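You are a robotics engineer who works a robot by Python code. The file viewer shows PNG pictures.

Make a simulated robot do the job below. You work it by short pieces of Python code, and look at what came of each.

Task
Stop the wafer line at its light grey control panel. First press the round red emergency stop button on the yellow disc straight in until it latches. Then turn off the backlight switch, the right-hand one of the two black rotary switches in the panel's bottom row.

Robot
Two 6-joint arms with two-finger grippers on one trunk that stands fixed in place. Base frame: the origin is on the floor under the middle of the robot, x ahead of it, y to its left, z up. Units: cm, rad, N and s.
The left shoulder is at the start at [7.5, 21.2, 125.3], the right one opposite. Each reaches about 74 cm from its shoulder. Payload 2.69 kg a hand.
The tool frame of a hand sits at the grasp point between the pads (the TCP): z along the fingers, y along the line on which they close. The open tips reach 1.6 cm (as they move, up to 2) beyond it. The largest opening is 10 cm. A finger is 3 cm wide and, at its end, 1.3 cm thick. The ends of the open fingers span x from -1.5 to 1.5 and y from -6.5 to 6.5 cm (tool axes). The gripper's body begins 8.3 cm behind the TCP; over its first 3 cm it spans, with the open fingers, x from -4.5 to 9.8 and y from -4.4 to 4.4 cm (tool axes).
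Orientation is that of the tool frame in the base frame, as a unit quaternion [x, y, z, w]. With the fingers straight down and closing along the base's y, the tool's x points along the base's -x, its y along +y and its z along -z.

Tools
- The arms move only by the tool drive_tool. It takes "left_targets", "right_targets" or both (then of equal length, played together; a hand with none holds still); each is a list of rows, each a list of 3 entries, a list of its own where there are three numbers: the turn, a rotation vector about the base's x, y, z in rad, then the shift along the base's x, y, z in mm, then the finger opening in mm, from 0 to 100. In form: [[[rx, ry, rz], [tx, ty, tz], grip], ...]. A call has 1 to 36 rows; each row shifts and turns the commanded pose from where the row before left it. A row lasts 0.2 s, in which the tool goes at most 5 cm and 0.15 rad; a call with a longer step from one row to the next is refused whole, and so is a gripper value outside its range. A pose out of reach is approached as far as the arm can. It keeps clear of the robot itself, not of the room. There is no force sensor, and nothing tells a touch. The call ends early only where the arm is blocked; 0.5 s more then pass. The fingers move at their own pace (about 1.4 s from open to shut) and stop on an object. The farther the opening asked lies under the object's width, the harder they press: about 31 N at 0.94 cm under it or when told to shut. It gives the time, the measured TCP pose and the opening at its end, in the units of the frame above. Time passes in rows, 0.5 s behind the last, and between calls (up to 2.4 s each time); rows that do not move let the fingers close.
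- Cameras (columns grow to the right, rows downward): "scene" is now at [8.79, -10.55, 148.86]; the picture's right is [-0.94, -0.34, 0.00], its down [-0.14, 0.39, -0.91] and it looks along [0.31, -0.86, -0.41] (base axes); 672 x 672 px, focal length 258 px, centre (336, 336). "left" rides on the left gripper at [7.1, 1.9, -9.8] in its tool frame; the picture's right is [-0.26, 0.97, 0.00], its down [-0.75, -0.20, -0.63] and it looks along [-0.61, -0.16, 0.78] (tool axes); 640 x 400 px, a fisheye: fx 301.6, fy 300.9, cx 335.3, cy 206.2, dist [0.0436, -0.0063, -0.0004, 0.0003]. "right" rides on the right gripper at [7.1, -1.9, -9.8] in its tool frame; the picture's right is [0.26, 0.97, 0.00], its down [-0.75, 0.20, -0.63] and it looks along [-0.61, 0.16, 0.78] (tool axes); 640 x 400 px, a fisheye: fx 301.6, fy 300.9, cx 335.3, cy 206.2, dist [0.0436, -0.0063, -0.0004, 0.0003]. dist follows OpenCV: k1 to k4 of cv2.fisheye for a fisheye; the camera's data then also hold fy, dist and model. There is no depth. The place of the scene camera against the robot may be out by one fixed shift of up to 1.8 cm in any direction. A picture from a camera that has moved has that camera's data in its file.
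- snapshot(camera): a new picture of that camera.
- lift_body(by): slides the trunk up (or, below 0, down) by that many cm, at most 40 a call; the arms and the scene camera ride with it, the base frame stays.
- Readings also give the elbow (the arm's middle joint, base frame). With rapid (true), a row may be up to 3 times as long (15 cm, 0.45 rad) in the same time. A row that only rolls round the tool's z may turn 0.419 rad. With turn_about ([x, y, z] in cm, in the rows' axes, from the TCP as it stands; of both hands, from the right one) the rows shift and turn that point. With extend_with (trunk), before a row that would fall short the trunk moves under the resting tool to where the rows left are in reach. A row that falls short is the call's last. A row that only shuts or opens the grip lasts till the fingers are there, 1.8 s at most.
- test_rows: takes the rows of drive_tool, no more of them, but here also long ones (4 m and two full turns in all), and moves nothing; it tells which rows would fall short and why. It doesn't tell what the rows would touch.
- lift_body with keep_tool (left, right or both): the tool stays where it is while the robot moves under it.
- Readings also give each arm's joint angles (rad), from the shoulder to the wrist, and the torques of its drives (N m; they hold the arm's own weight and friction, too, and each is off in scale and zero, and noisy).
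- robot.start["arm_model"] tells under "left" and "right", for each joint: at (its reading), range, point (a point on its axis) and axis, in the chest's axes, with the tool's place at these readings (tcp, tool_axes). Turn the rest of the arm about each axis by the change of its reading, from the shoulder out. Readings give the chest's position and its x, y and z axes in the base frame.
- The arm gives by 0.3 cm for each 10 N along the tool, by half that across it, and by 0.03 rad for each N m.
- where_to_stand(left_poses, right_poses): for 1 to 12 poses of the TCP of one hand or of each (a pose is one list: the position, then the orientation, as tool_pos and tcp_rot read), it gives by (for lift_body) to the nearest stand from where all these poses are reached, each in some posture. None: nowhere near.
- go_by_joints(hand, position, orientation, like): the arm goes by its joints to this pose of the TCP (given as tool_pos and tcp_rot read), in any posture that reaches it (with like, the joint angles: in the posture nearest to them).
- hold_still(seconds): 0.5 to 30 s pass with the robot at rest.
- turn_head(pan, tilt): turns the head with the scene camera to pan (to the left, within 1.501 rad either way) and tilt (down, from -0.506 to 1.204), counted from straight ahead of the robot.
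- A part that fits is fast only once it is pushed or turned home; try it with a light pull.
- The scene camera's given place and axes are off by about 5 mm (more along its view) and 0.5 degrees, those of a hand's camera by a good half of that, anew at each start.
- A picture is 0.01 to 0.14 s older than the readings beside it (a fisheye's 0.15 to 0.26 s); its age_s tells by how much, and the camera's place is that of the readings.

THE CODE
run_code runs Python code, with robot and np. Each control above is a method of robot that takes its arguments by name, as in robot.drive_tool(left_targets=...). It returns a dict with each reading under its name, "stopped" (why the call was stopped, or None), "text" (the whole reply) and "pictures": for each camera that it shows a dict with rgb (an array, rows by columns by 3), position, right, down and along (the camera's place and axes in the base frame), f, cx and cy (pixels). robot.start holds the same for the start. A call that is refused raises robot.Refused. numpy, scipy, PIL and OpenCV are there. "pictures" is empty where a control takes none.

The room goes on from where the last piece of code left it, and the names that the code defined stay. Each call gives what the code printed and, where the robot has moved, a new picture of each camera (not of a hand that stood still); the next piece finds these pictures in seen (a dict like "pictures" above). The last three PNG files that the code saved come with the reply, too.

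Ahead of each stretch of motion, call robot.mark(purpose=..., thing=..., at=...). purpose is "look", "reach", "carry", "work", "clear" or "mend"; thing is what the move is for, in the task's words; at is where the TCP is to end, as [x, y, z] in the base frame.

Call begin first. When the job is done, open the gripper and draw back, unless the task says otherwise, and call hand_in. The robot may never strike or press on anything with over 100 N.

Request:
begin()

```text
The code runs in /workdir/runs/start0.
t: 0.0
left_tool_pos: [27.06, 28.75, 129.83]
left_tcp_rot: [0.001, 1.0, 0.0, 0.0]
left_opening: 10.02
left_joint angles: [0.286, 2.464, 0.0, 1.894, -0.637, 1.587, -2.859]
left_joint torques: [3.36, 5.82, 0.02, -3.01, 0.85, 0.07, -0.04]
left_elbow: [5.43, 39.32, 147.98]
right_tool_pos: [28.39, -40.01, 130.03]
right_tcp_rot: [0.0, 1.0, -0.001, -0.001]
right_opening: 10.0
right_joint angles: [0.55, 2.229, 0.0, 1.979, 2.395, -1.808, 0.494]
right_joint torques: [3.51, 7.31, 0.11, -3.16, -0.82, -0.05, -0.02]
right_elbow: [5.33, -43.61, 143.23]
trunk travel left (down, up): [-81.0, 13.0]
chest position: [-0.01, -0.05, 125.14]
chest axes: [[1.0, 0.0002, -0.0001], [-0.0002, 1.0, 0.0], [0.0001, 0.0, 1.0]]
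head pan, tilt: [-1.227, 0.424]
at 0 s; pictures: scene, right, left
```

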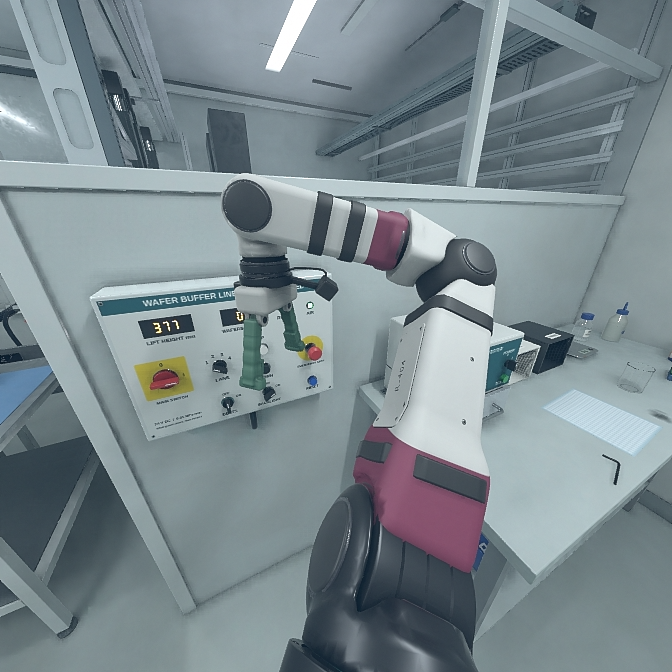

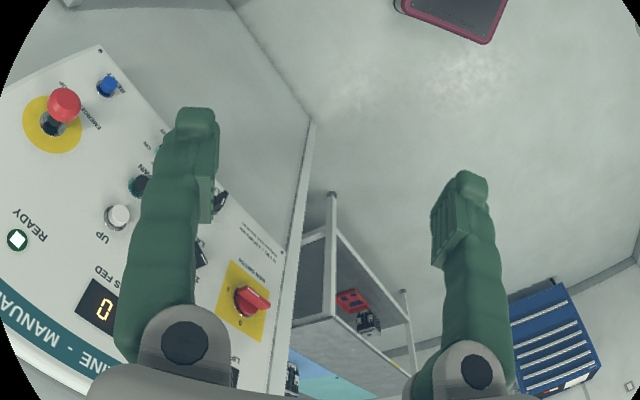

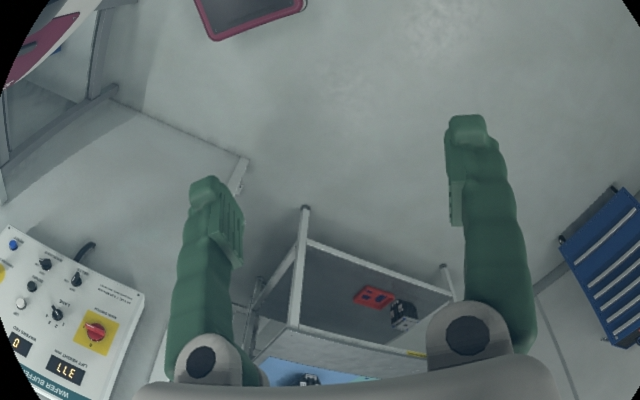

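```python
import cv2, json
from PIL import Image
S=robot.start
print(S.keys())
for k,v in S['pictures'].items():
    print(k,{a:(b if a!='rgb' else b.shape) for a,b in v.items()})
print(json.dumps(S['arm_model'],default=lambda o:np.array(o).tolist()))
P0=S['pictures']
def crop(p,box,s,name):
    im=Image.fromarray(np.asarray(p['rgb']).astype(np.uint8)).crop(box)
    im=im.resize((im.width*s,im.height*s),Image.BICUBIC); im.save(name)
crop(P0['scene'],(80,260,350,450),5,'a.png')
crop(P0['right'],(0,30,320,400),3,'b.png')
crop(P0['left'],(0,210,170,400),6,'c.png')
```

```text
dict_keys(['stopped', 'text', 't', 'left_tool_pos', 'left_tcp_rot', 'left_opening', 'left_joint angles', 'left_joint torques', 'left_elbow', 'right_tool_pos', 'right_tcp_rot', 'right_opening', 'right_joint angles', 'right_joint torques', 'right_elbow', 'trunk travel left (down, up)', 'chest position', 'chest axes', 'head pan, tilt', 'pictures', 'arm_model'])
scene {'position': array([  8.79, -10.55, 148.86]), 'right': array([-0.9415, -0.3371,  0.    ]), 'down': array([-0.1386,  0.3869, -0.9117]), 'along': array([ 0.3073, -0.8583, -0.4109]), 'f': 258.4, 'cx': 336.0, 'cy': 336.0, 'age_s': 0.095, 'rgb': (672, 672, 3)}
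right {'position': array([ 21.35, -41.74, 139.79]), 'right': array([-0.259 ,  0.9659, -0.0016]), 'down': array([0.75  , 0.2021, 0.6298]), 'along': array([ 0.6086,  0.1619, -0.7767]), 'f': 301.6, 'cx': 335.3, 'cy': 206.2, 'fy': 300.9, 'dist': array([ 0.0436, -0.0063, -0.0004,  0.0003]), 'model': 'fisheye', 'age_s': 0.244, 'rgb': (400, 640, 3)}
left {'position': array([ 19.92,  30.5 , 139.61]), 'right': array([2.573e-01, 9.663e-01, 9.000e-04]), 'down': array([ 0.7502, -0.2003,  0.6301]), 'along': array([ 0.6091, -0.1615, -0.7765]), 'f': 301.6, 'cx': 335.3, 'cy': 206.2, 'fy': 300.9, 'dist': array([ 0.0436, -0.0063, -0.0004,  0.0003]), 'model': 'fisheye', 'age_s': 0.211, 'rgb': (400, 640, 3)}
{"left": {"at": [0.28641, 2.46388, 0.0, 1.89298, -0.6367, 1.58685, -2.85798], "range": [[-1.15192, 2.96706], [-0.40143, 2.56563], [0.0, 0.0], [0.03491, 2.51327], [-2.86234, 2.86234], [-2.00713, 2.00713], [-3.00197, 3.00197]], "point": [[6.99, 14.81, 0.01], [7.53, 21.21, 0.08], [6.17, 26.68, 6.61], [5.63, 39.21, 22.6], [13.28, 38.68, 24.94], [27.05, 28.74, 25.2], [27.05, 28.74, 19.7]], "axis": [[0.0, -0.9554, -0.2955], [0.9593, -0.0835, 0.2699], [0.0, 0.0, 0.0], [0.2343, 0.769, -0.5947], [-0.9599, 0.2798, -0.0163], [0.2799, 0.96, -0.0004], [-0.0002, 0.0005, 1.0]], "slides": [false, false, false, false, false, false, false], "tcp": [27.05, 28.73, 4.7], "tool_axes": [[-1.0, 0.0001, -0.0002], [0.0001, 1.0, -0.0005], [0.0002, -0.0005, -1.0]]}, "right": {"at": [0.54943, 2.22809, 0.0, 1.97851, 2.39407, -1.80816, 0.49393], "range": [[-1.15192, 2.96706], [-0.40143, 2.56563], [0.0, 0.0], [0.03491, 2.51327], [-2.86234, 2.86234], [-2.00713, 2.00713], [-3.00197, 3.00197]], "point": [[6.99, -14.8, 0.01], [7.98, -21.14, 0.27], [6.41, -28.1, 5.12], [5.08, -43.92, 17.81], [11.99, -42.32, 21.54], [28.38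, -39.94, 25.32], [28.38, -39.94, 19.82]], "axis": [[0.0, -0.9553, 0.2956], [-0.8528, -0.1543, -0.4989], [0.0, 0.0, 0.0], [-0.4893, 0.5702, 0.6599], [0.8553, 0.4616, 0.2353], [0.4747, -0.8801, 0.0012], [0.0007, -0.001, -1.0]], "slides": [false, false, false, false, false, false, false], "tcp": [28.39, -39.96, 4.82], "tool_axes": [[-1.0, -0.0006, -0.0007], [-0.0006, 1.0, -0.001], [0.0007, -0.001, -1.0]]}}
at 0 s; pictures: a.png, b.png, c.png
```

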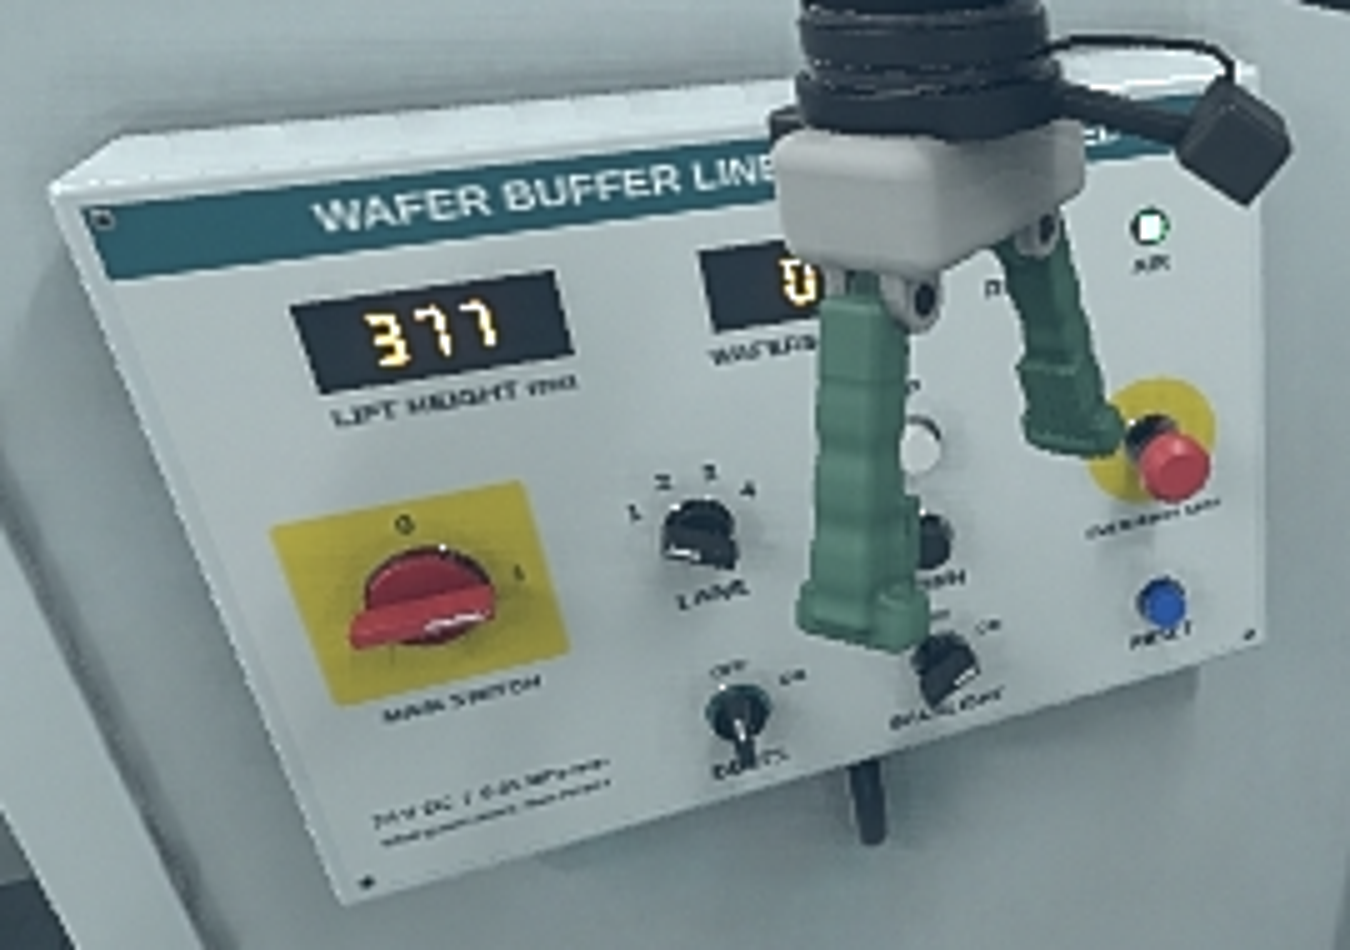

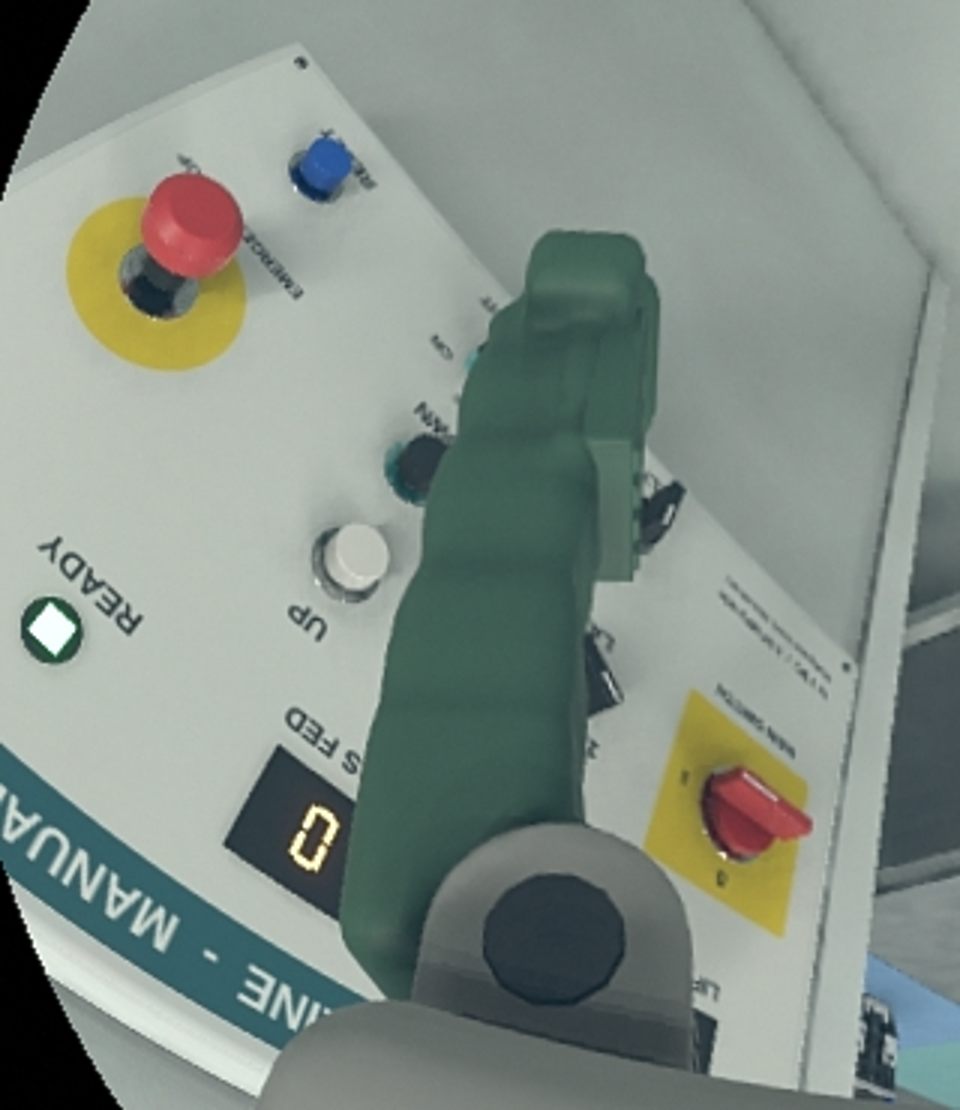

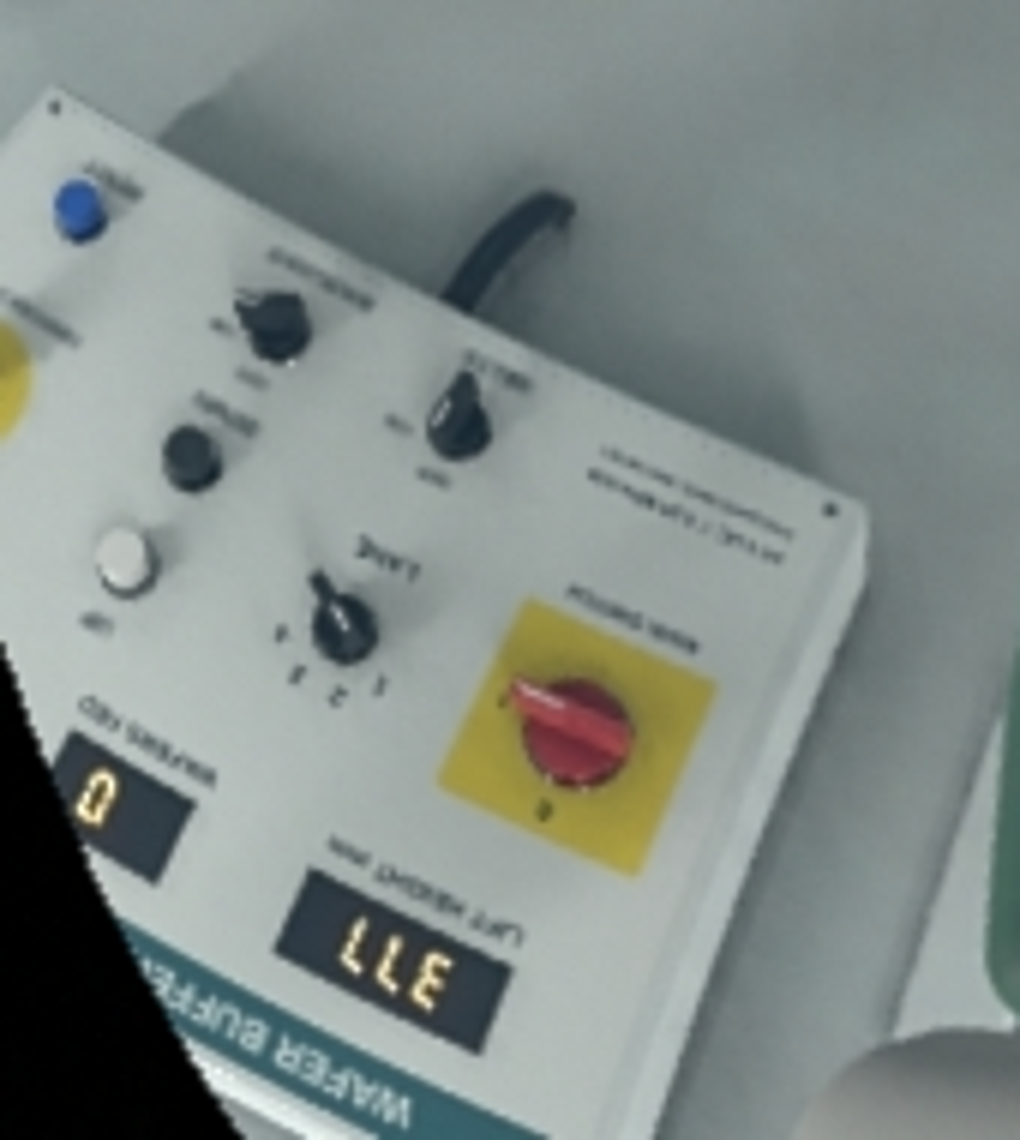

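```python
from scipy.spatial.transform import Rotation as Rot
from scipy.optimize import least_squares
np.set_printoptions(precision=3,suppress=True,linewidth=150)
def ray(p,uv):
    u,v=uv
    if p.get('model')=='fisheye':
        K=np.array([[p['f'],0,p['cx']],[0,p['fy'],p['cy']],[0,0,1.]])
        xd=(u-p['cx'])/p['f']; yd=(v-p['cy'])/p['fy']; td=np.hypot(xd,yd); k=p['dist']
        t=td
        for _ in range(30):
            t=td/(1+k[0]*t**2+k[1]*t**4+k[2]*t**6+k[3]*t**8)
        d=np.array([np.sin(t)*xd/max(td,1e-9),np.sin(t)*yd/max(td,1e-9),np.cos(t)])
    else:
        d=np.array([(u-p['cx'])/p['f'],(v-p['cy'])/p['f'],1.])
    w=d[0]*p['right']+d[1]*p['down']+d[2]*p['along']
    return np.array(p['position'],float),w/np.linalg.norm(w)
def proj(p,X):
    X=np.asarray(X,float); D=X-p['position']
    x=D@p['right'];y=D@p['down'];z=D@p['along']
    if p.get('model')=='fisheye':
        r=np.hypot(x,y);t=np.arctan2(r,z);k=p['dist']
        td=t*(1+k[0]*t**2+k[1]*t**4+k[2]*t**6+k[3]*t**8)
        return np.stack([p['cx']+p['f']*td*x/np.maximum(r,1e-9),p['cy']+p['fy']*td*y/np.maximum(r,1e-9)],-1)
    return np.stack([p['cx']+p['f']*x/z,p['cy']+p['f']*y/z],-1)
def tri(rays):
    A=np.zeros((3,3));b=np.zeros(3)
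    for o,d in rays:
        M=np.eye(3)-np.outer(d,d);A+=M;b+=M@o
    X=np.linalg.solve(A,b)
    return X,[np.linalg.norm(np.cross(X-o,d)) for o,d in rays]
def uc(xy,o,s): return (o[0]+(xy[0]+.5)/s-.5,o[1]+(xy[1]+.5)/s-.5)
sc={'sBL':(367,882),'sBR':(1249,634),'yTL':(272,526),'yTR':(522,480),'yBR':(571,653),'yBL':(337,708),'d1TL':(290,305),'d1TR':(555,268),'d1BR':(575,353),'d1BL':(322,396),'d2TL':(698,251),'d2BL':(714,334),'es':(1177,467),'reset':(1164,605),'disc':(1150,440)}
rc={'sBR':(301,63),'sBL':(846,666),'yTL':(782,937),'yTR':(645,845),'yBR':(694,688),'yBL':(808,783),'d2TR':(224,846),'d2BR':(277,744),'es':(195,215),'reset':(328,160),'up':(358,555),'disc':(156,283)}
lc={'sBR':(55,106),'sBL':(830,509),'yTL':(638,877),'yTR':(437,781),'yBR':(528,597),'yBL':(718,684),'d1TL':(481,1054),'d1TR':(274,951),'d1BR':(314,868),'d1BL':(514,966),'d2TL':(158,885),'d2BL':(197,802),'d2BR':(72,730),'reset':(77,207),'up':(122,557)}
obs0={'scene':{k:uc(v,(80,260),5) for k,v in sc.items()},'right':{k:uc(v,(0,30),3) for k,v in rc.items()},'left':{k:uc(v,(0,210),6) for k,v in lc.items()}}
pts={}
for k in sorted(set(sc)|set(rc)|set(lc)):
    rs=[ray(P0[c],obs0[c][k]) for c in obs0 if k in obs0[c]]
    if len(rs)>1:
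        X,e=tri(rs);pts[k]=X;print(k,X,np.array(e))
        if k in rc and k in lc: print('    hands only',tri([ray(P0[c],obs0[c][k]) for c in ('right','left')]))
```

```text
d1BL [ 65.427 -44.552 125.165] [0.009 0.009]
d1BR [ 58.691 -51.828 125.199] [0.057 0.057]
d1TL [ 65.518 -44.575 129.325] [0.053 0.053]
d1TR [ 58.579 -51.796 129.369] [0.111 0.111]
d2BL [ 54.178 -55.862 125.216] [0.075 0.075]
d2BR [ 49.307 -61.211 125.09 ] [0.126 0.126]
    hands only (array([ 49.307, -61.211, 125.09 ]), [np.float64(0.1264488938930789), np.float64(0.12644889389306502)])
d2TL [ 54.304 -56.014 129.336] [0.11 0.11]
disc [ 38.042 -71.053 114.968] [0.506 0.506]
es [ 34.323 -66.735 116.095] [0.55 0.55]
reset [ 37.571 -70.748 103.444] [0.628 0.911 0.382]
    hands only (array([ 37.412, -70.962, 103.059]), [np.float64(0.6166988369791976), np.float64(0.6166988369791957)])
sBL [ 68.461 -40.792  98.907] [0.457 0.533 0.24 ]
    hands only (array([ 68.396, -40.614,  98.739]), [np.float64(0.3365089311027125), np.float64(0.33650893110271707)])
sBR [ 34.103 -75.906  98.772] [0.53  0.787 0.373]
    hands only (array([ 33.957, -76.116,  98.419]), [np.float64(0.5485516154524098), np.float64(0.5485516154524069)])
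up [ 47.286 -61.395 117.146] [0.217 0.217]
    hands only (array([ 47.286, -61.395, 117.146]), [np.float64(0.21677139012731333), np.float64(0.2167713901273086)])
yBL [ 67.571 -41.843 109.367] [0.315 0.421 0.197]
    hands only (array([ 67.535, -41.718, 109.247]), [np.float64(0.2835317776143528), np.float64(0.2835317776143594)])
yBR [ 60.6   -48.864 109.401] [0.331 0.398 0.198]
    hands only (array([ 60.58 , -48.73 , 109.272]), [np.float64(0.2610354403304827), np.float64(0.26103544033047216)])
yTL [ 67.69  -41.892 119.301] [0.327 0.283 0.15 ]
    hands only (array([ 67.698, -41.721, 119.201]), [np.float64(0.13850369885618255), np.float64(0.13850369885616073)])
yTR [ 60.749 -48.963 119.196] [0.349 0.344 0.09 ]
    hands only (array([ 60.708, -48.851, 119.048]), [np.float64(0.17493967449716427), np.float64(0.17493967449716638)])
at 0 s; pictures: none, as the robot has not moved
```

```python
crop(P0['scene'],(285,325,335,400),14,'a.png')
crop(P0['right'],(10,65,130,165),9,'b.png')
crop(P0['left'],(20,240,100,300),14,'c.png')
```

```text
at 0 s; pictures: a.png, b.png, c.png
```

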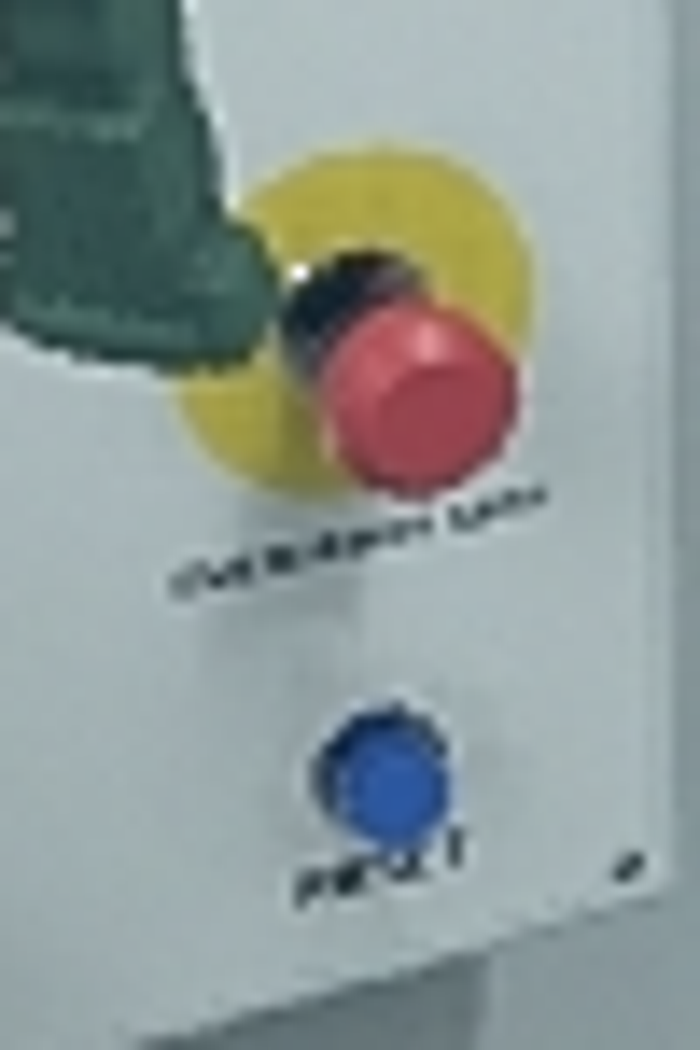

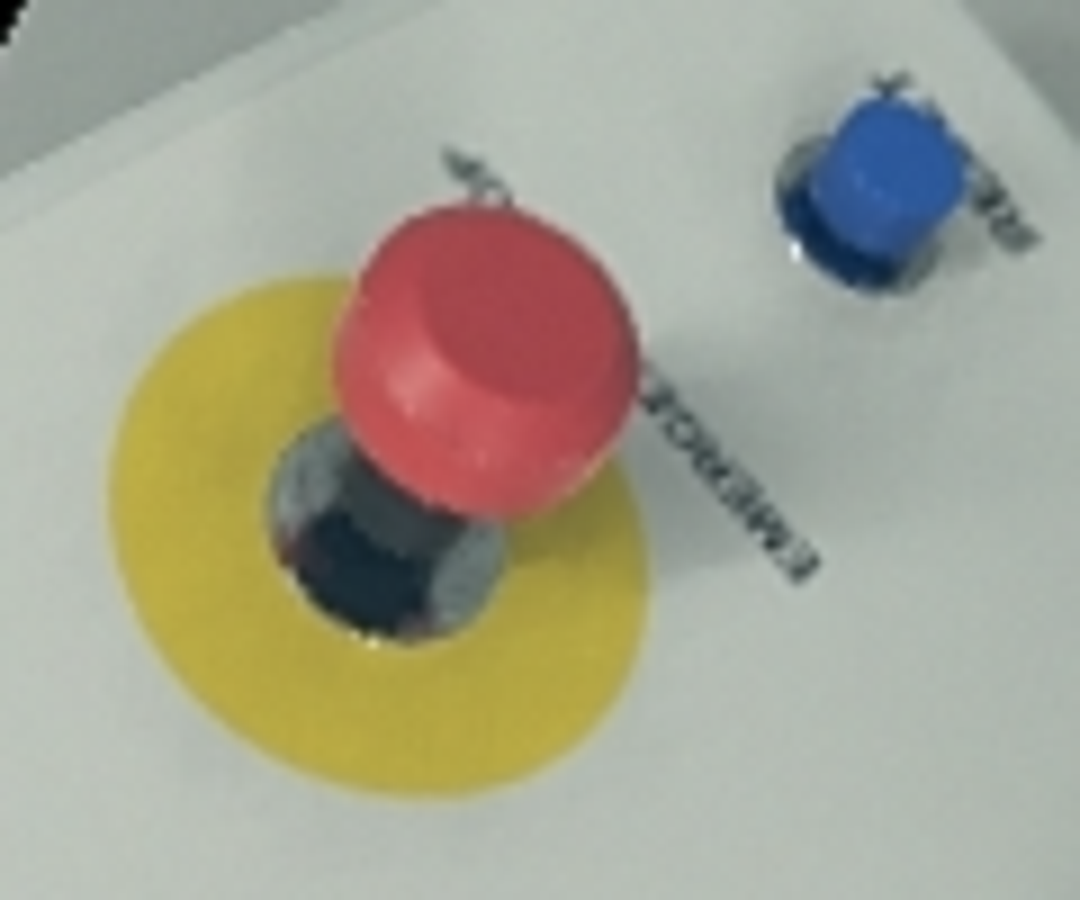

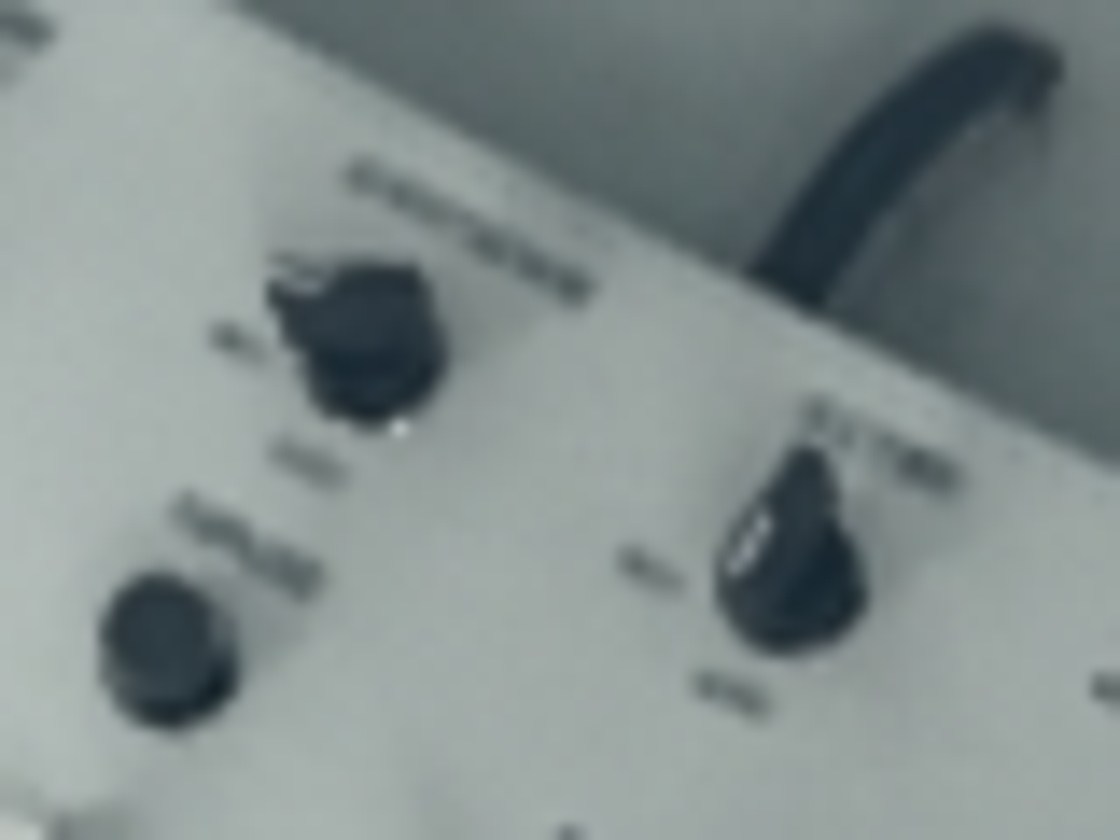

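```python
obs0['scene']['es']=uc((432,415),(285,325),14); obs0['scene']['reset']=uc((398,795),(285,325),14); obs0['scene']['disc']=uc((355,323),(285,325),14);obs0['scene']['sBR']=uc((627,867),(285,325),14)
obs0['right']['es']=uc((520,310),(10,65),9); obs0['right']['reset']=uc((905,152),(10,65),9); obs0['right']['disc']=uc((382,530),(10,65),9)
obs0['scene']['blbase']=uc((941,657),(80,260),5); obs0['left']['blbase']=uc((375,355),(20,240),14)
views=[(c,P0[c],obs0[c]) for c in obs0]
def corr(p,e):
    # e: shift (cam axes), rot (cam axes)
    R=np.stack([p['right'],p['down'],p['along']],1)
    q=dict(p); q['position']=p['position']+R@e[:3]
    R2=R@Rot.from_rotvec(e[3:]).as_matrix()
    q['right'],q['down'],q['along']=R2.T
    return q
def frame(yaw,d):
    n=np.array([np.cos(yaw),np.sin(yaw),0]); a=np.array([-np.sin(yaw),np.cos(yaw),0]); 
    return np.stack([a,[0,0,1.],n],1), n*d
def BA(views,free=('es','reset','up'),verbose=True):
    names=sorted({k for _,_,o in views for k in o})
    names=[k for k in names if sum(k in o for _,_,o in views)>1]
    cams=['scene','right','left']
    yaw0=np.radians(135.5); F,_=frame(yaw0,0); d0=-77.4
    x0=[yaw0,d0]+[0]*18
    for k in names:
        X,_=tri([ray(p,o[k]) for _,p,o in views if k in o]); L=F.T@X; x0+=[L[0],L[1],L[2]-d0]
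    x0=np.array(x0)
    def res(x):
        F,O=frame(x[0],x[1]); E={c:x[2+6*i:8+6*i] for i,c in enumerate(cams)}; L=dict(zip(names,x[20:].reshape(-1,3)))
        r=[]
        for c,p,o in views:
            q=corr(p,E[c])
            for k in o:
                if k in L: r+=list((proj(q,O+F@L[k])-o[k])/(0.4 if k not in('disc','up','blbase') else 1.0))
        for c in cams:
            r+=list(E[c][:3]/(0.9 if c=='scene' else 0.25))+list(E[c][3:]/(0.008 if c=='scene' else 0.005))
        for k in names:
            if k not in free and not k.startswith('f_'): r.append(L[k][2]/(0.05 if not k.startswith('d') else 0.15))
        return np.array(r)
    s=least_squares(res,x0,loss='soft_l1'); x=s.x
    F,O=frame(x[0],x[1]); E={c:x[2+6*i:8+6*i] for i,c in enumerate(cams)}; L=dict(zip(names,x[20:].reshape(-1,3)))
    if verbose:
        print('cost',s.cost,'yaw',np.degrees(x[0]),'d',x[1]); print(E)
        for k in names: print(k,L[k],O+F@L[k])
    return F,O,E,L
F,O,E,L=BA(views)
```

```text
cost 10.681926887190054 yaw 135.22924071301614 d -76.57614242013592
{'scene': array([ 0.601,  0.134, -0.759, -0.001,  0.003,  0.002]), 'right': array([-0.053,  0.148,  0.169, -0.003, -0.   , -0.002]), 'left': array([-0.066, -0.096, -0.106,  0.001, -0.008,  0.002])}
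blbase [ 10.449 103.891   0.   ] [ 47.005 -61.348 103.891]
d1BL [-13.932 125.521   0.04 ] [ 64.147 -44.012 125.521]
d1BR [ -4.126 125.642  -0.036] [ 57.295 -51.026 125.642]
d1TL [-13.989 129.664   0.013] [ 64.206 -43.99  129.664]
d1TR [ -4.073 129.75   -0.023] [ 57.248 -51.055 129.75 ]
d2BL [  1.897 125.589   0.041] [ 52.999 -55.248 125.589]
d2BR [  8.846 125.779   0.011] [ 48.126 -60.203 125.779]
d2TL [  1.886 129.711  -0.007] [ 53.04  -55.274 129.711]
disc [ 23.754 115.155  -0.007] [ 37.639 -70.799 115.155]
es [ 23.706 115.115   4.691] [ 34.338 -67.457 115.115]
reset [ 23.802 104.165   1.554] [ 36.497 -69.733 104.165]
sBL [-18.711  99.494   0.008] [ 67.536 -40.641  99.494]
sBR [29.771 99.568 -0.003] [ 33.399 -75.068  99.568]
up [ 10.352 118.054   1.128] [ 46.272 -60.485 118.054]
yBL [-17.316 109.889  -0.008] [ 66.565 -41.642 109.889]
yBR [ -7.55  109.964   0.015] [ 59.67  -48.56  109.964]
yTL [-17.292 119.777  -0.015] [ 66.552 -41.665 119.777]
yTR [ -7.525 119.671  -0.002] [ 59.665 -48.589 119.671]
at 0 s; pictures: none, as the robot has not moved
```

```python
def rect(p,F,O,a0,a1,b0,b1,c=0,s=20):
    A,B=np.meshgrid(np.arange(a0,a1,1/s),np.arange(b1,b0,-1/s))
    X=O+A[...,None]*F[:,0]+B[...,None]*F[:,1]+c*F[:,2]
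    uv=proj(p,X).astype(np.float32)
    return cv2.remap(np.asarray(p['rgb']).astype(np.uint8),uv[...,0],uv[...,1],cv2.INTER_CUBIC)
ims=[rect(corr(P0[c],E[c]),F,O,-5,31,97,123,s=25) for c in ('scene','left')]
Image.fromarray(np.vstack(ims)).save('a.png')
AM=S['arm_model']['right']
chest=np.array(S['chest position'])
def FK(q,chest=chest,all=False):
    R=np.eye(3);t=np.zeros(3);ps=[]
    for i in range(7):
        p=np.array(AM['point'][i]);ax=np.array(AM['axis'][i])
        ps.append(R@p+t+chest)
        if np.linalg.norm(ax)<.5: continue
        Ri=Rot.from_rotvec(ax/np.linalg.norm(ax)*(q[i]-AM['at'][i])).as_matrix()
        t=t+R@(p-Ri@p);R=R@Ri
    T=R@np.array(AM['tcp'])+t+chest; Rt=R@np.array(AM['tool_axes']).T
    return (T,Rt,ps) if all else (T,Rt)
idx=[0,1,3,4,5,6]; rng=np.array(AM['range'])
def IK(T,Rt,q0,chest=chest):
    def f(x):
        q=np.zeros(7);q[idx]=x;a,b=FK(q,chest)
        return np.r_[a-T,20*Rot.from_matrix(b@Rt.T).as_rotvec()]
    s=least_squares(f,np.clip(np.array(q0)[idx],rng[idx,0]+1e-3,rng[idx,1]-1e-3),bounds=(rng[idx,0],rng[idx,1]))
    q=np.zeros(7);q[idx]=s.x
    return q,np.linalg.norm(s.fun)
def toolR(phi,F=None):
    # phi: direction of tool x, clockwise from up as seen facing the panel
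    F=globals()['F'] if F is None else F
    z=-F[:,2]; x=np.cos(phi)*F[:,1]+np.sin(phi)*F[:,0]
    return np.stack([x,np.cross(z,x),z],1)
def PP(a,b,c): return O+F@np.array([a,b,c])
q0=np.array(S['right_joint angles'])
R0=Rot.from_quat(S['right_tcp_rot']).as_matrix(); T0=np.array(S['right_tool_pos'])
print('start in panel coords',F.T@(T0-O))
for ph in range(0,360,30):
    print(ph,np.degrees(Rot.from_matrix(toolR(np.radians(ph))@R0.T).magnitude()))
rs=np.random.RandomState(0)
for name,T in (('es pre',PP(23.7,115.1,13)),('es',PP(23.7,115.1,5.3)),('bl pre',PP(10.4,103.9,10)),('bl',PP(10.4,103.9,2.8))):
    sols=[]
    for _ in range(25):
        q,e=IK(T,toolR(np.pi),rs.uniform(rng[:,0],rng[:,1]))
        if e<.05 and not any(np.abs(q-s).max()<.05 for s in sols): sols.append(q)
    print(name,T)
    for q in sols: print('   ',q,'elbow',FK(q,all=True)[2][3])
```

```text
start in panel coords [  8.41  130.03   28.243]
0 148.64606127945765
30 129.04864231652945
60 111.78742200110221
90 98.44564427504183
120 90.98555231970956
150 90.96816142573545
180 98.39762053850133
210 111.71755257031018
240 128.9651308617843
270 148.5548795785838
300 169.36134823013887
330 169.45595154199023
es pre [ 28.443 -61.6   115.1  ]
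es [ 33.91  -67.023 115.1  ]
bl pre [ 39.94  -54.271 103.9  ]
    [-0.307  1.062  0.     2.115  2.567  1.16  -1.558] elbow [  2.737 -46.322 111.349]
    [-0.287  0.698  0.     1.759 -1.007 -0.825  1.748] elbow [  1.58  -39.638 103.466]
bl [ 45.051 -59.342 103.9  ]
    [-0.102  0.779  0.     1.455 -1.001 -0.688  1.855] elbow [  6.934 -41.525 104.547]
    [-0.124  1.064  0.     1.806  2.622  0.95  -1.568] elbow [  6.917 -46.466 111.017]
at 0 s; pictures: a.png
```

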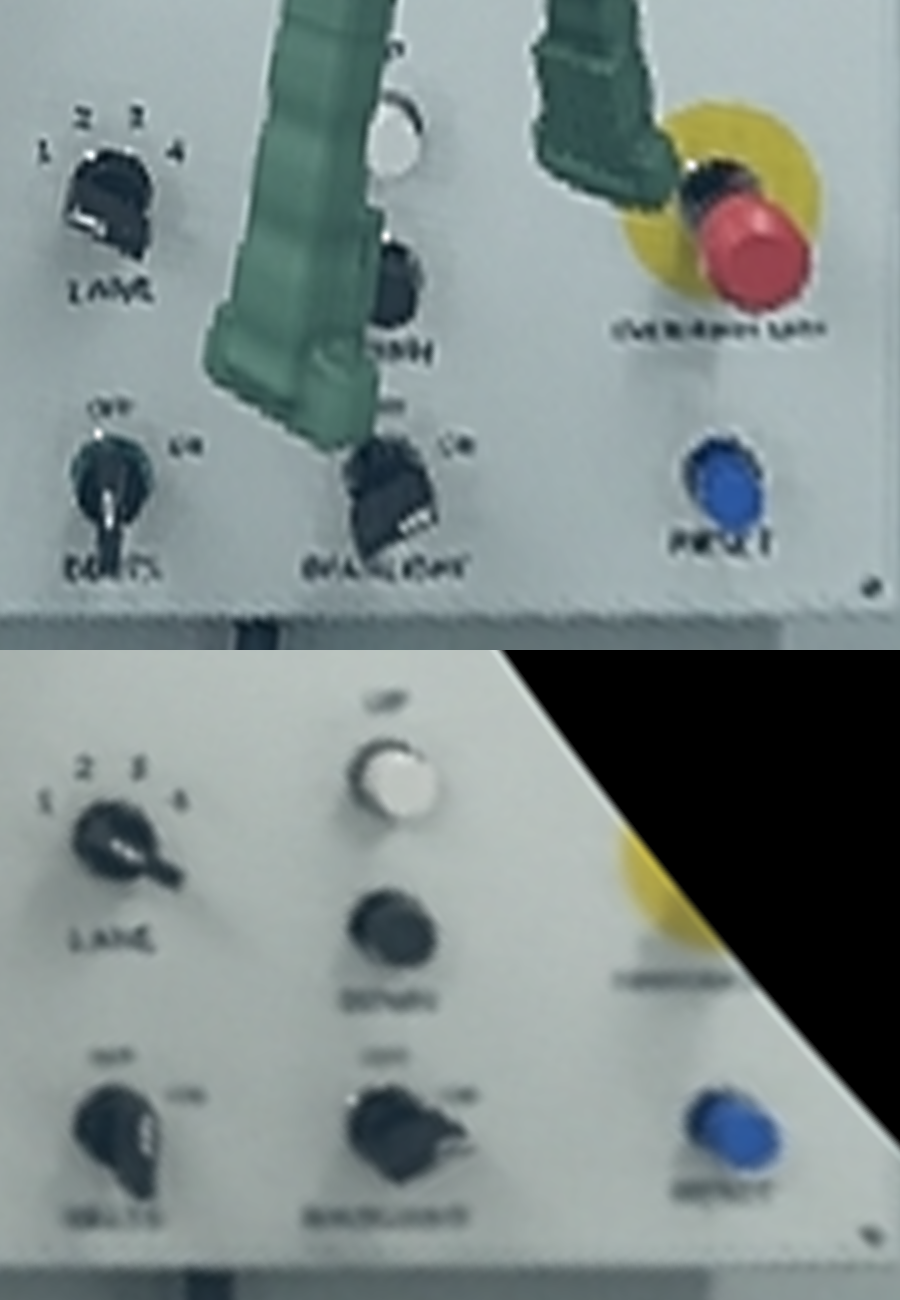

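```python
def allsol(T,R,ch,n=14):
    sols=[];best=9e9
    for _ in range(n):
        q,e=IK(T,R,rs.uniform(rng[:,0],rng[:,1]),ch); best=min(best,e)
        if e<.05 and not any(np.abs(q-s).max()<.05 for s in sols): sols.append(q)
    return sols,best
for dz in (12,6,0,-10,-20,-30):
    ch=chest+[0,0,dz]
    print('dz',dz)
    for name,T in (('es pre',PP(23.7,115.1,11)),('es',PP(23.7,115.1,5.3)),('bl pre',PP(10.4,103.9,9)),('bl',PP(10.4,103.9,2.8))):
        sols,b=allsol(T,toolR(np.pi),ch)
        print('  ',name,round(b,2))
        for q in sols: print('      ',q,'elbow',FK(q,ch,all=True)[2][3])
def pose(T,R): return [list(map(float,T)),list(map(float,Rot.from_matrix(R).as_quat()))]
for ph in (np.pi,0):
  try:
    r=robot.where_to_stand(right_poses=[sum(pose(T,toolR(ph)),[]) for T in (PP(23.7,115.1,11),PP(23.7,115.1,5.3),PP(10.4,103.9,9),PP(10.4,103.9,2.8))]);print(r['text'])
  except Exception as e: print(e)
```

```text
dz 12
   es pre 0.0
       [-0.727  1.363  0.     2.007  2.413  1.134 -0.936] elbow [ -1.527 -48.769 133.294]
       [-0.692  1.08   0.     1.599 -1.177 -0.834  2.516] elbow [ -5.151 -45.646 126.821]
   es 0.0
       [-0.501  1.091  0.     1.367 -1.222 -0.673  2.575] elbow [ -1.225 -46.377 125.2  ]
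       [-0.536  1.321  0.     1.78   2.452  0.925 -0.986] elbow [  0.703 -48.86  130.968]
   bl pre 0.0
       [-0.177  0.56   0.     1.201 -1.623 -0.682  2.384] elbow [  4.461 -36.553 112.752]
       [-0.214  0.644  0.     1.693  2.106  0.797 -1.422] elbow [  3.514 -38.529 114.222]
   bl 0.0
       [-0.033  0.695  0.     1.419  2.092  0.687 -1.336] elbow [  8.793 -39.712 114.978]
       [ 0.012  0.64   0.     0.906 -1.745 -0.607  2.589] elbow [ 10.082 -38.443 114.109]
dz 6
   es pre 0.0
       [-0.941  1.43   0.     1.788 -0.917 -1.067  2.621] elbow [ -2.861 -48.685 130.541]
   es 0.0
       [-0.682  1.342  0.     1.559 -0.94  -0.813  2.552] elbow [ -1.236 -48.712 126.464]
       [-0.724  1.687  0.     1.893  2.639  1.111 -0.758] elbow [  4.307 -49.85  134.461]
   bl pre 0.0
       [-0.263  0.831  0.     1.909  2.364  0.952 -1.547] elbow [  2.708 -42.465 111.953]
       [-0.236  0.62   0.     1.478 -1.296 -0.709  2.041] elbow [  2.844 -37.946 107.897]
   bl 0.0
       [-0.095  0.866  0.     1.644  2.394  0.81  -1.512] elbow [  7.252 -43.223 112.37 ]
       [-0.065  0.698  0.     1.204 -1.353 -0.608  2.19 ] elbow [  7.895 -39.788 108.99 ]
dz 0
   es pre 2.89
   es 1.5
   bl pre 0.0
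       [-0.263  0.712  0.     1.721 -0.999 -0.811  1.761] elbow [  2.29  -40.003 103.625]
   bl 0.0
       [-0.102  0.779  0.     1.455 -1.001 -0.688  1.855] elbow [  6.934 -41.525 104.547]
dz -10
   es pre 9.03
   es 7.25
   bl pre 0.0
       [-0.286  1.014  0.     2.04  -0.61  -1.092  1.586] elbow [  2.965 -45.634 100.111]
   bl 0.0
       [-0.123  1.02   0.     1.773 -0.568 -0.917  1.584] elbow [  6.834 -45.829  99.936]
dz -20
   es pre 12.96
   es 10.67
   bl pre 1.36
   bl 0.0
       [-0.237  1.514  0.     1.94  -0.228 -1.096  1.788] elbow [  6.856 -50.083 103.22 ]
       [-0.533  1.854  0.     1.921 -0.217 -1.111  2.235] elbow [  8.14  -49.207 112.16 ]
dz -30
   es pre 9.7
   es 7.6
   bl pre 3.64
   bl 1.79
by: 10.0
by: 10.0
at 0 s; pictures: scene
```

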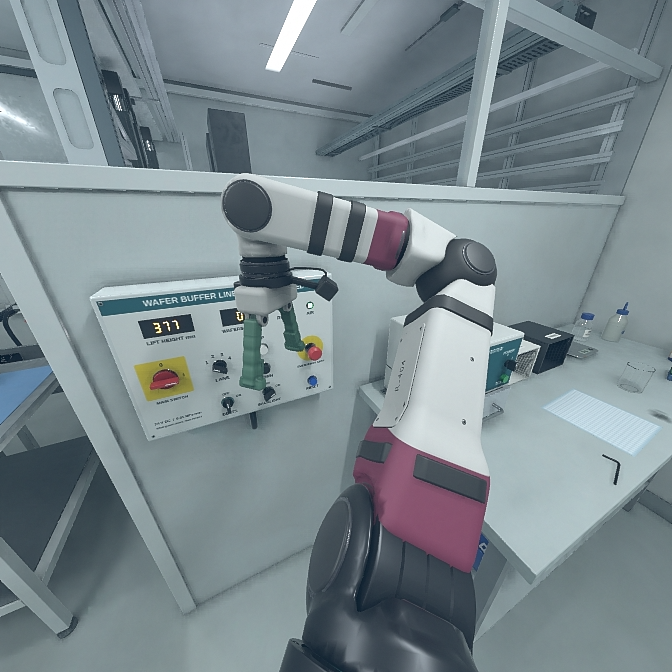

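```python
ch=chest+[0,0,10]
def cart(Ta,Ra,Tb,Rb,qa,n=16,ch=ch):
    rv=Rot.from_matrix(Rb@Ra.T).as_rotvec(); q=qa; out=[]
    for s in np.linspace(0,1,n+1)[1:]:
        q,e=IK(Ta+(Tb-Ta)*s,Rot.from_rotvec(rv*s).as_matrix()@Ra,q,ch); out.append((q,e))
    return out
Tb=PP(23.7,115.1,12)
qk,e=IK(T0,R0,q0,ch); print('keep',qk,e)
for nm,Ta,qa in(('keep',T0,qk),('ride',T0+[0,0,10],q0)):
    print(nm)
    for q,e in cart(Ta,R0,Tb,toolR(np.radians(180)),qa): print(q,round(e,2))
for ph in (60,90,120,180,240):
    qa,e=IK(Tb,toolR(np.radians(ph)),[-0.727,1.363,0,2.007,2.413,1.134,-0.936+np.radians(ph-180)],ch); print(ph,qa,e)
qa,e=IK(Tb,toolR(np.radians(240)),[-0.727,1.363,0,2.007,2.413,1.134,0],ch)
for qs in (qk,q0):
  print()
  for s in np.linspace(0,1,11):
    T,R=FK(qs+(qa-qs)*s,ch); print(round(s,1),F.T@(T-O),F.T@R[:,2])
```

```text
keep [ 0.315  2.117  0.     2.196  2.22  -1.606  0.615] 2.6139858126389455
keep
[ 0.29   2.096  0.     2.225  2.118 -1.582  0.685] 4.14
[ 0.26   2.069  0.     2.261  2.002 -1.564  0.771] 5.6
[ 0.224  2.032  0.     2.309  1.866 -1.557  0.878] 6.98
[ 0.176  1.976  0.     2.377  1.691 -1.572  1.017] 8.22
[ 0.098  1.874  0.     2.493  1.425 -1.645  1.208] 9.21
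[-0.029  1.762  0.     2.513  1.142 -1.687  1.281] 9.83
[-0.269  1.592  0.     2.513  0.658 -1.656  1.312] 9.93
[-0.743  1.497  0.     2.513 -0.059 -1.404  1.554] 8.83
[-0.799  1.452  0.     2.513 -0.184 -1.409  1.613] 7.65
[-0.933  1.506  0.     2.395 -0.367 -1.294  1.853] 6.67
[-1.074  1.597  0.     2.237 -0.562 -1.208  2.182] 5.41
[-1.152  1.649  0.     2.108 -0.689 -1.176  2.424] 3.86
[-1.152  1.627  0.     2.014 -0.765 -1.136  2.538] 2.17
[-1.152  1.609  0.     1.933 -0.828 -1.111  2.645] 0.38
[-0.924  1.325  0.     1.831 -0.953 -0.967  2.496] 0.0
[-0.782  1.163  0.     1.702 -1.093 -0.917  2.506] 0.0
ride
[ 0.634  2.095  0.     2.033  2.267 -1.883  0.631] 1.73
[ 0.594  2.082  0.     2.072  2.175 -1.843  0.677] 3.64
[ 0.547  2.066  0.     2.116  2.074 -1.803  0.738] 5.48
[ 0.49   2.043  0.     2.171  1.958 -1.766  0.822] 7.22
[ 0.424  2.009  0.     2.246  1.814 -1.739  0.942] 8.82
[ 0.336  1.946  0.     2.363  1.606 -1.746  1.119] 10.18
[ 0.181  1.795  0.     2.513  1.242 -1.842  1.321] 11.04
[-0.064  1.555  0.     2.513  0.696 -1.871  1.289] 11.22
[-0.671  1.471  0.     2.513 -0.121 -1.512  1.56 ] 9.97
[-0.762  1.445  0.     2.513 -0.25  -1.496  1.651] 8.5
[-0.953  1.538  0.     2.349 -0.459 -1.345  1.984] 7.17
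[-1.112  1.639  0.     2.17  -0.643 -1.266  2.343] 5.42
[-1.152  1.649  0.     2.046 -0.738 -1.209  2.521] 3.36
[-1.152  1.623  0.     1.951 -0.809 -1.155  2.634] 1.19
[-0.963  1.379  0.     1.848 -0.929 -1.004  2.531] 0.0
[-0.782  1.163  0.     1.702 -1.093 -0.917  2.506] 0.0
60 [-0.819  1.502  0.     2.089  2.467  1.256 -2.946] 5.804821893585675e-14
90 [-0.819  1.502  0.     2.089  2.467  1.256 -2.422] 2.0125739385780522e-14
120 [-0.819  1.502  0.     2.089  2.468  1.256 -1.899] 2.979714045615373e-14
180 [-0.819  1.502  0.     2.089  2.468  1.256 -0.852] 2.1180903144024036e-14
240 [-0.819  1.503  0.     2.089  2.468  1.256  0.196] 4.3410067635917527e-14

0.0 [  6.707 130.411  27.619] [ 0.087 -0.996  0.038]
0.1 [  1.797 126.832  27.591] [-0.169 -0.978  0.124]
0.2 [ -2.516 124.441  27.164] [-0.415 -0.894  0.168]
0.3 [ -5.805 122.973  25.867] [-0.631 -0.762  0.143]
0.4 [ -7.615 122.026  23.506] [-0.795 -0.606  0.04 ]
0.5 [ -7.528 121.183  20.231] [-0.883 -0.45  -0.135]
0.6 [ -5.24  120.136  16.515] [-0.879 -0.315 -0.358]
0.7 [ -0.649 118.778  13.072] [-0.776 -0.21  -0.595]
0.8 [  6.071 117.241  10.715] [-0.579 -0.132 -0.804]
0.9 [ 14.443 115.863  10.186] [-0.309 -0.069 -0.949]
1.0 [ 23.7 115.1  12. ] [-0. -0. -1.]

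0.0 [  8.415 139.976  28.277] [ 0.    -1.    -0.001]
0.1 [  2.71  135.905  26.468] [-0.232 -0.971  0.059]
0.2 [ -2.153 132.558  24.824] [-0.455 -0.886  0.093]
0.3 [ -5.803 129.875  22.87 ] [-0.65  -0.756  0.075]
0.4 [ -7.849 127.626  20.326] [-0.799 -0.601 -0.012]
0.5 [ -7.918 125.506  17.215] [-0.879 -0.446 -0.167]
0.6 [ -5.723 123.272  13.885] [-0.874 -0.309 -0.374]
0.7 [ -1.151 120.85   10.96 ] [-0.774 -0.203 -0.6  ]
0.8 [  5.646 118.401   9.212] [-0.58  -0.127 -0.804]
0.9 [ 14.196 116.312   9.382] [-0.311 -0.066 -0.948]
1.0 [ 23.7 115.1  12. ] [-0. -0. -1.]
at 0 s; pictures: none, as the robot has not moved
```

```python
qb,e=IK(Tb,toolR(np.radians(60)),[-0.782,1.163,0,1.702,-1.093,-0.917,0.4],ch); print(qb,e)
for s in np.linspace(0,1,11):
    T,R,ps=FK(q0+(qb-q0)*s,ch,all=True); print(round(s,1),T,F.T@(T-O),F.T@R[:,2],'wrist',ps[5],'elb',ps[3])
def qpath(x,qs,qe,n):
    c=np.zeros((2,7));c[:,idx]=x.reshape(2,6)
    s=np.linspace(0,1,n)[:,None]
    return qs+(qe-qs)*s+np.sin(np.pi*s)*c[0]+np.sin(2*np.pi*s)*c[1]
def optpath(qs,qe,ch,n=21,cmin=12):
    def f(x):
        Q=qpath(x,qs,qe,n);r=[];prev=None
        for q in Q:
            T,R=FK(q,ch)
            if prev is not None:
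                r+=list((T-prev[0])/1.0)+list(Rot.from_matrix(R@prev[1].T).as_rotvec()*20)+list((q-prev[2])*8)
            prev=(T,R,q)
            r.append(5*max(0,cmin-(T-O)@F[:,2]))
            r+=list(60*np.maximum(0,q[idx]-(rng[idx,1]-.2)))+list(60*np.maximum(0,(rng[idx,0]+.2)-q[idx]))
            r.append(60*max(0,q[5]+0.5))
        return np.array(r)
    s=least_squares(f,np.zeros(12));return s.x
xo=optpath(q0,qb,ch)
print()
for q in qpath(xo,q0,qb,16):
    T,R,ps=FK(q,ch,all=True); print(q,T,F.T@(T-O),F.T@R[:,2])
```

```text
[-0.782  1.163  0.     1.702 -1.094 -0.917  0.412] 9.642598688348183e-14
0.0 [ 28.363 -39.989 139.976] [  8.415 139.976  28.277] [ 0.    -1.    -0.001] wrist [ 28.35  -39.966 160.476] elb [  5.052 -43.955 152.966]
0.1 [ 33.275 -45.965 137.555] [  9.197 137.555  20.581] [ 0.043 -0.981 -0.187] wrist [ 31.174 -42.638 157.674] elb [  7.371 -45.571 150.858]
0.2 [ 36.943 -51.898 135.185] [ 10.826 135.185  13.799] [ 0.108 -0.924 -0.366] wrist [ 33.19  -45.04  154.135] elb [  8.995 -47.031 148.182]
0.3 [ 39.273 -57.429 132.97 ] [ 13.112 132.97    8.25 ] [ 0.187 -0.829 -0.527] wrist [ 34.304 -47.093 149.961] elb [  9.824 -48.278 145.102]
0.4 [ 40.307 -62.176 130.959] [ 15.754 130.959   4.172] [ 0.265 -0.698 -0.665] wrist [ 34.453 -48.722 145.275] elb [  9.802 -49.251 141.805]
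0.5 [ 40.211 -65.791 129.115] [ 18.388 129.115   1.694] [ 0.324 -0.541 -0.776] wrist [ 33.609 -49.872 140.216] elb [  8.918 -49.891 138.483]
0.6 [ 39.223 -68.006 127.295] [ 20.655 127.295   0.836] [ 0.349 -0.373 -0.86 ] wrist [ 31.761 -50.507 134.933] elb [  7.212 -50.142 135.33 ]
0.7 [ 37.576 -68.681 125.255] [ 22.295 125.255   1.53 ] [ 0.328 -0.211 -0.921] wrist [ 28.914 -50.613 129.59 ] elb [  4.766 -49.957 132.525]
0.8 [ 35.403 -67.831 122.698] [ 23.222 122.698   3.671] [ 0.256 -0.081 -0.963] wrist [ 25.083 -50.197 124.364] elb [  1.708 -49.299 130.225]
0.9 [ 32.67  -65.617 119.356] [ 23.575 119.356   7.17 ] [ 0.141 -0.005 -0.99 ] wrist [ 20.295 -49.274 119.458] elb [ -1.804 -48.145 128.557]
1.0 [ 29.153 -62.305 115.1  ] [ 23.7 115.1  12. ] [ 0.  0. -1.] wrist [ 14.602 -47.864 115.099] elb [ -5.583 -46.486 127.609]

[ 0.55   2.229  0.     1.979  2.395 -1.808  0.494] [ 28.363 -39.989 139.976] [  8.415 139.976  28.277] [ 0.    -1.    -0.001]
[ 0.504  2.172  0.     2.045  2.231 -1.81   0.47 ] [ 29.484 -42.169 137.979] [  9.172 137.979  25.946] [ 0.093 -0.992 -0.081]
[ 0.445  2.114  0.     2.11   2.056 -1.807  0.447] [ 30.71  -44.246 136.061] [  9.784 136.061  23.613] [ 0.176 -0.97  -0.169]
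[ 0.362  2.057  0.     2.17   1.863 -1.798  0.423] [ 32.027 -46.332 134.043] [ 10.337 134.043  21.209] [ 0.25  -0.932 -0.262]
[ 0.25   2.     0.     2.224  1.646 -1.78   0.398] [ 33.32  -48.451 131.8  ] [ 10.931 131.8    18.799] [ 0.312 -0.88  -0.358]
[ 0.108  1.943  0.     2.269  1.404 -1.749  0.375] [ 34.405 -50.549 129.298] [ 11.656 129.298  16.551] [ 0.357 -0.815 -0.456]
[-0.058  1.883  0.     2.301  1.139 -1.707  0.353] [ 35.087 -52.534 126.637] [ 12.584 126.637  14.668] [ 0.381 -0.741 -0.553]
[-0.237  1.822  0.     2.317  0.857 -1.651  0.334] [ 35.236 -54.325 124.056] [ 13.751 124.056  13.301] [ 0.38  -0.662 -0.646]
[-0.414  1.757  0.     2.314  0.568 -1.584  0.321] [ 34.851 -55.886 121.868] [ 15.131 121.868  12.475] [ 0.357 -0.578 -0.734]
[-0.575  1.687  0.     2.288  0.281 -1.506  0.313] [ 34.066 -57.222 120.326] [ 16.632 120.326  12.092] [ 0.317 -0.487 -0.814]
[-0.705  1.612  0.     2.239  0.005 -1.42   0.313] [ 33.087 -58.355 119.485] [ 18.126 119.485  11.989] [ 0.265 -0.388 -0.883]
[-0.795  1.531  0.     2.166 -0.253 -1.327  0.32 ] [ 32.101 -59.322 119.163] [ 19.507 119.163  12.008] [ 0.207 -0.283 -0.937]
[-0.842  1.445  0.     2.072 -0.489 -1.228  0.335] [ 31.216 -60.173 118.989] [ 20.734 118.989  12.037] [ 0.146 -0.18  -0.973]
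[-0.849  1.354  0.     1.96  -0.705 -1.126  0.357] [ 30.466 -60.966 118.522] [ 21.825 118.522  12.011] [ 0.089 -0.091 -0.992]
[-0.824  1.26   0.     1.834 -0.904 -1.022  0.383] [ 29.817 -61.708 117.341] [ 22.809 117.341  11.949] [ 0.04  -0.028 -0.999]
[-0.782  1.163  0.     1.702 -1.094 -0.917  0.412] [ 29.153 -62.305 115.1  ] [ 23.7 115.1  12. ] [ 0.  0. -1.]
at 0 s; pictures: none, as the robot has not moved
```

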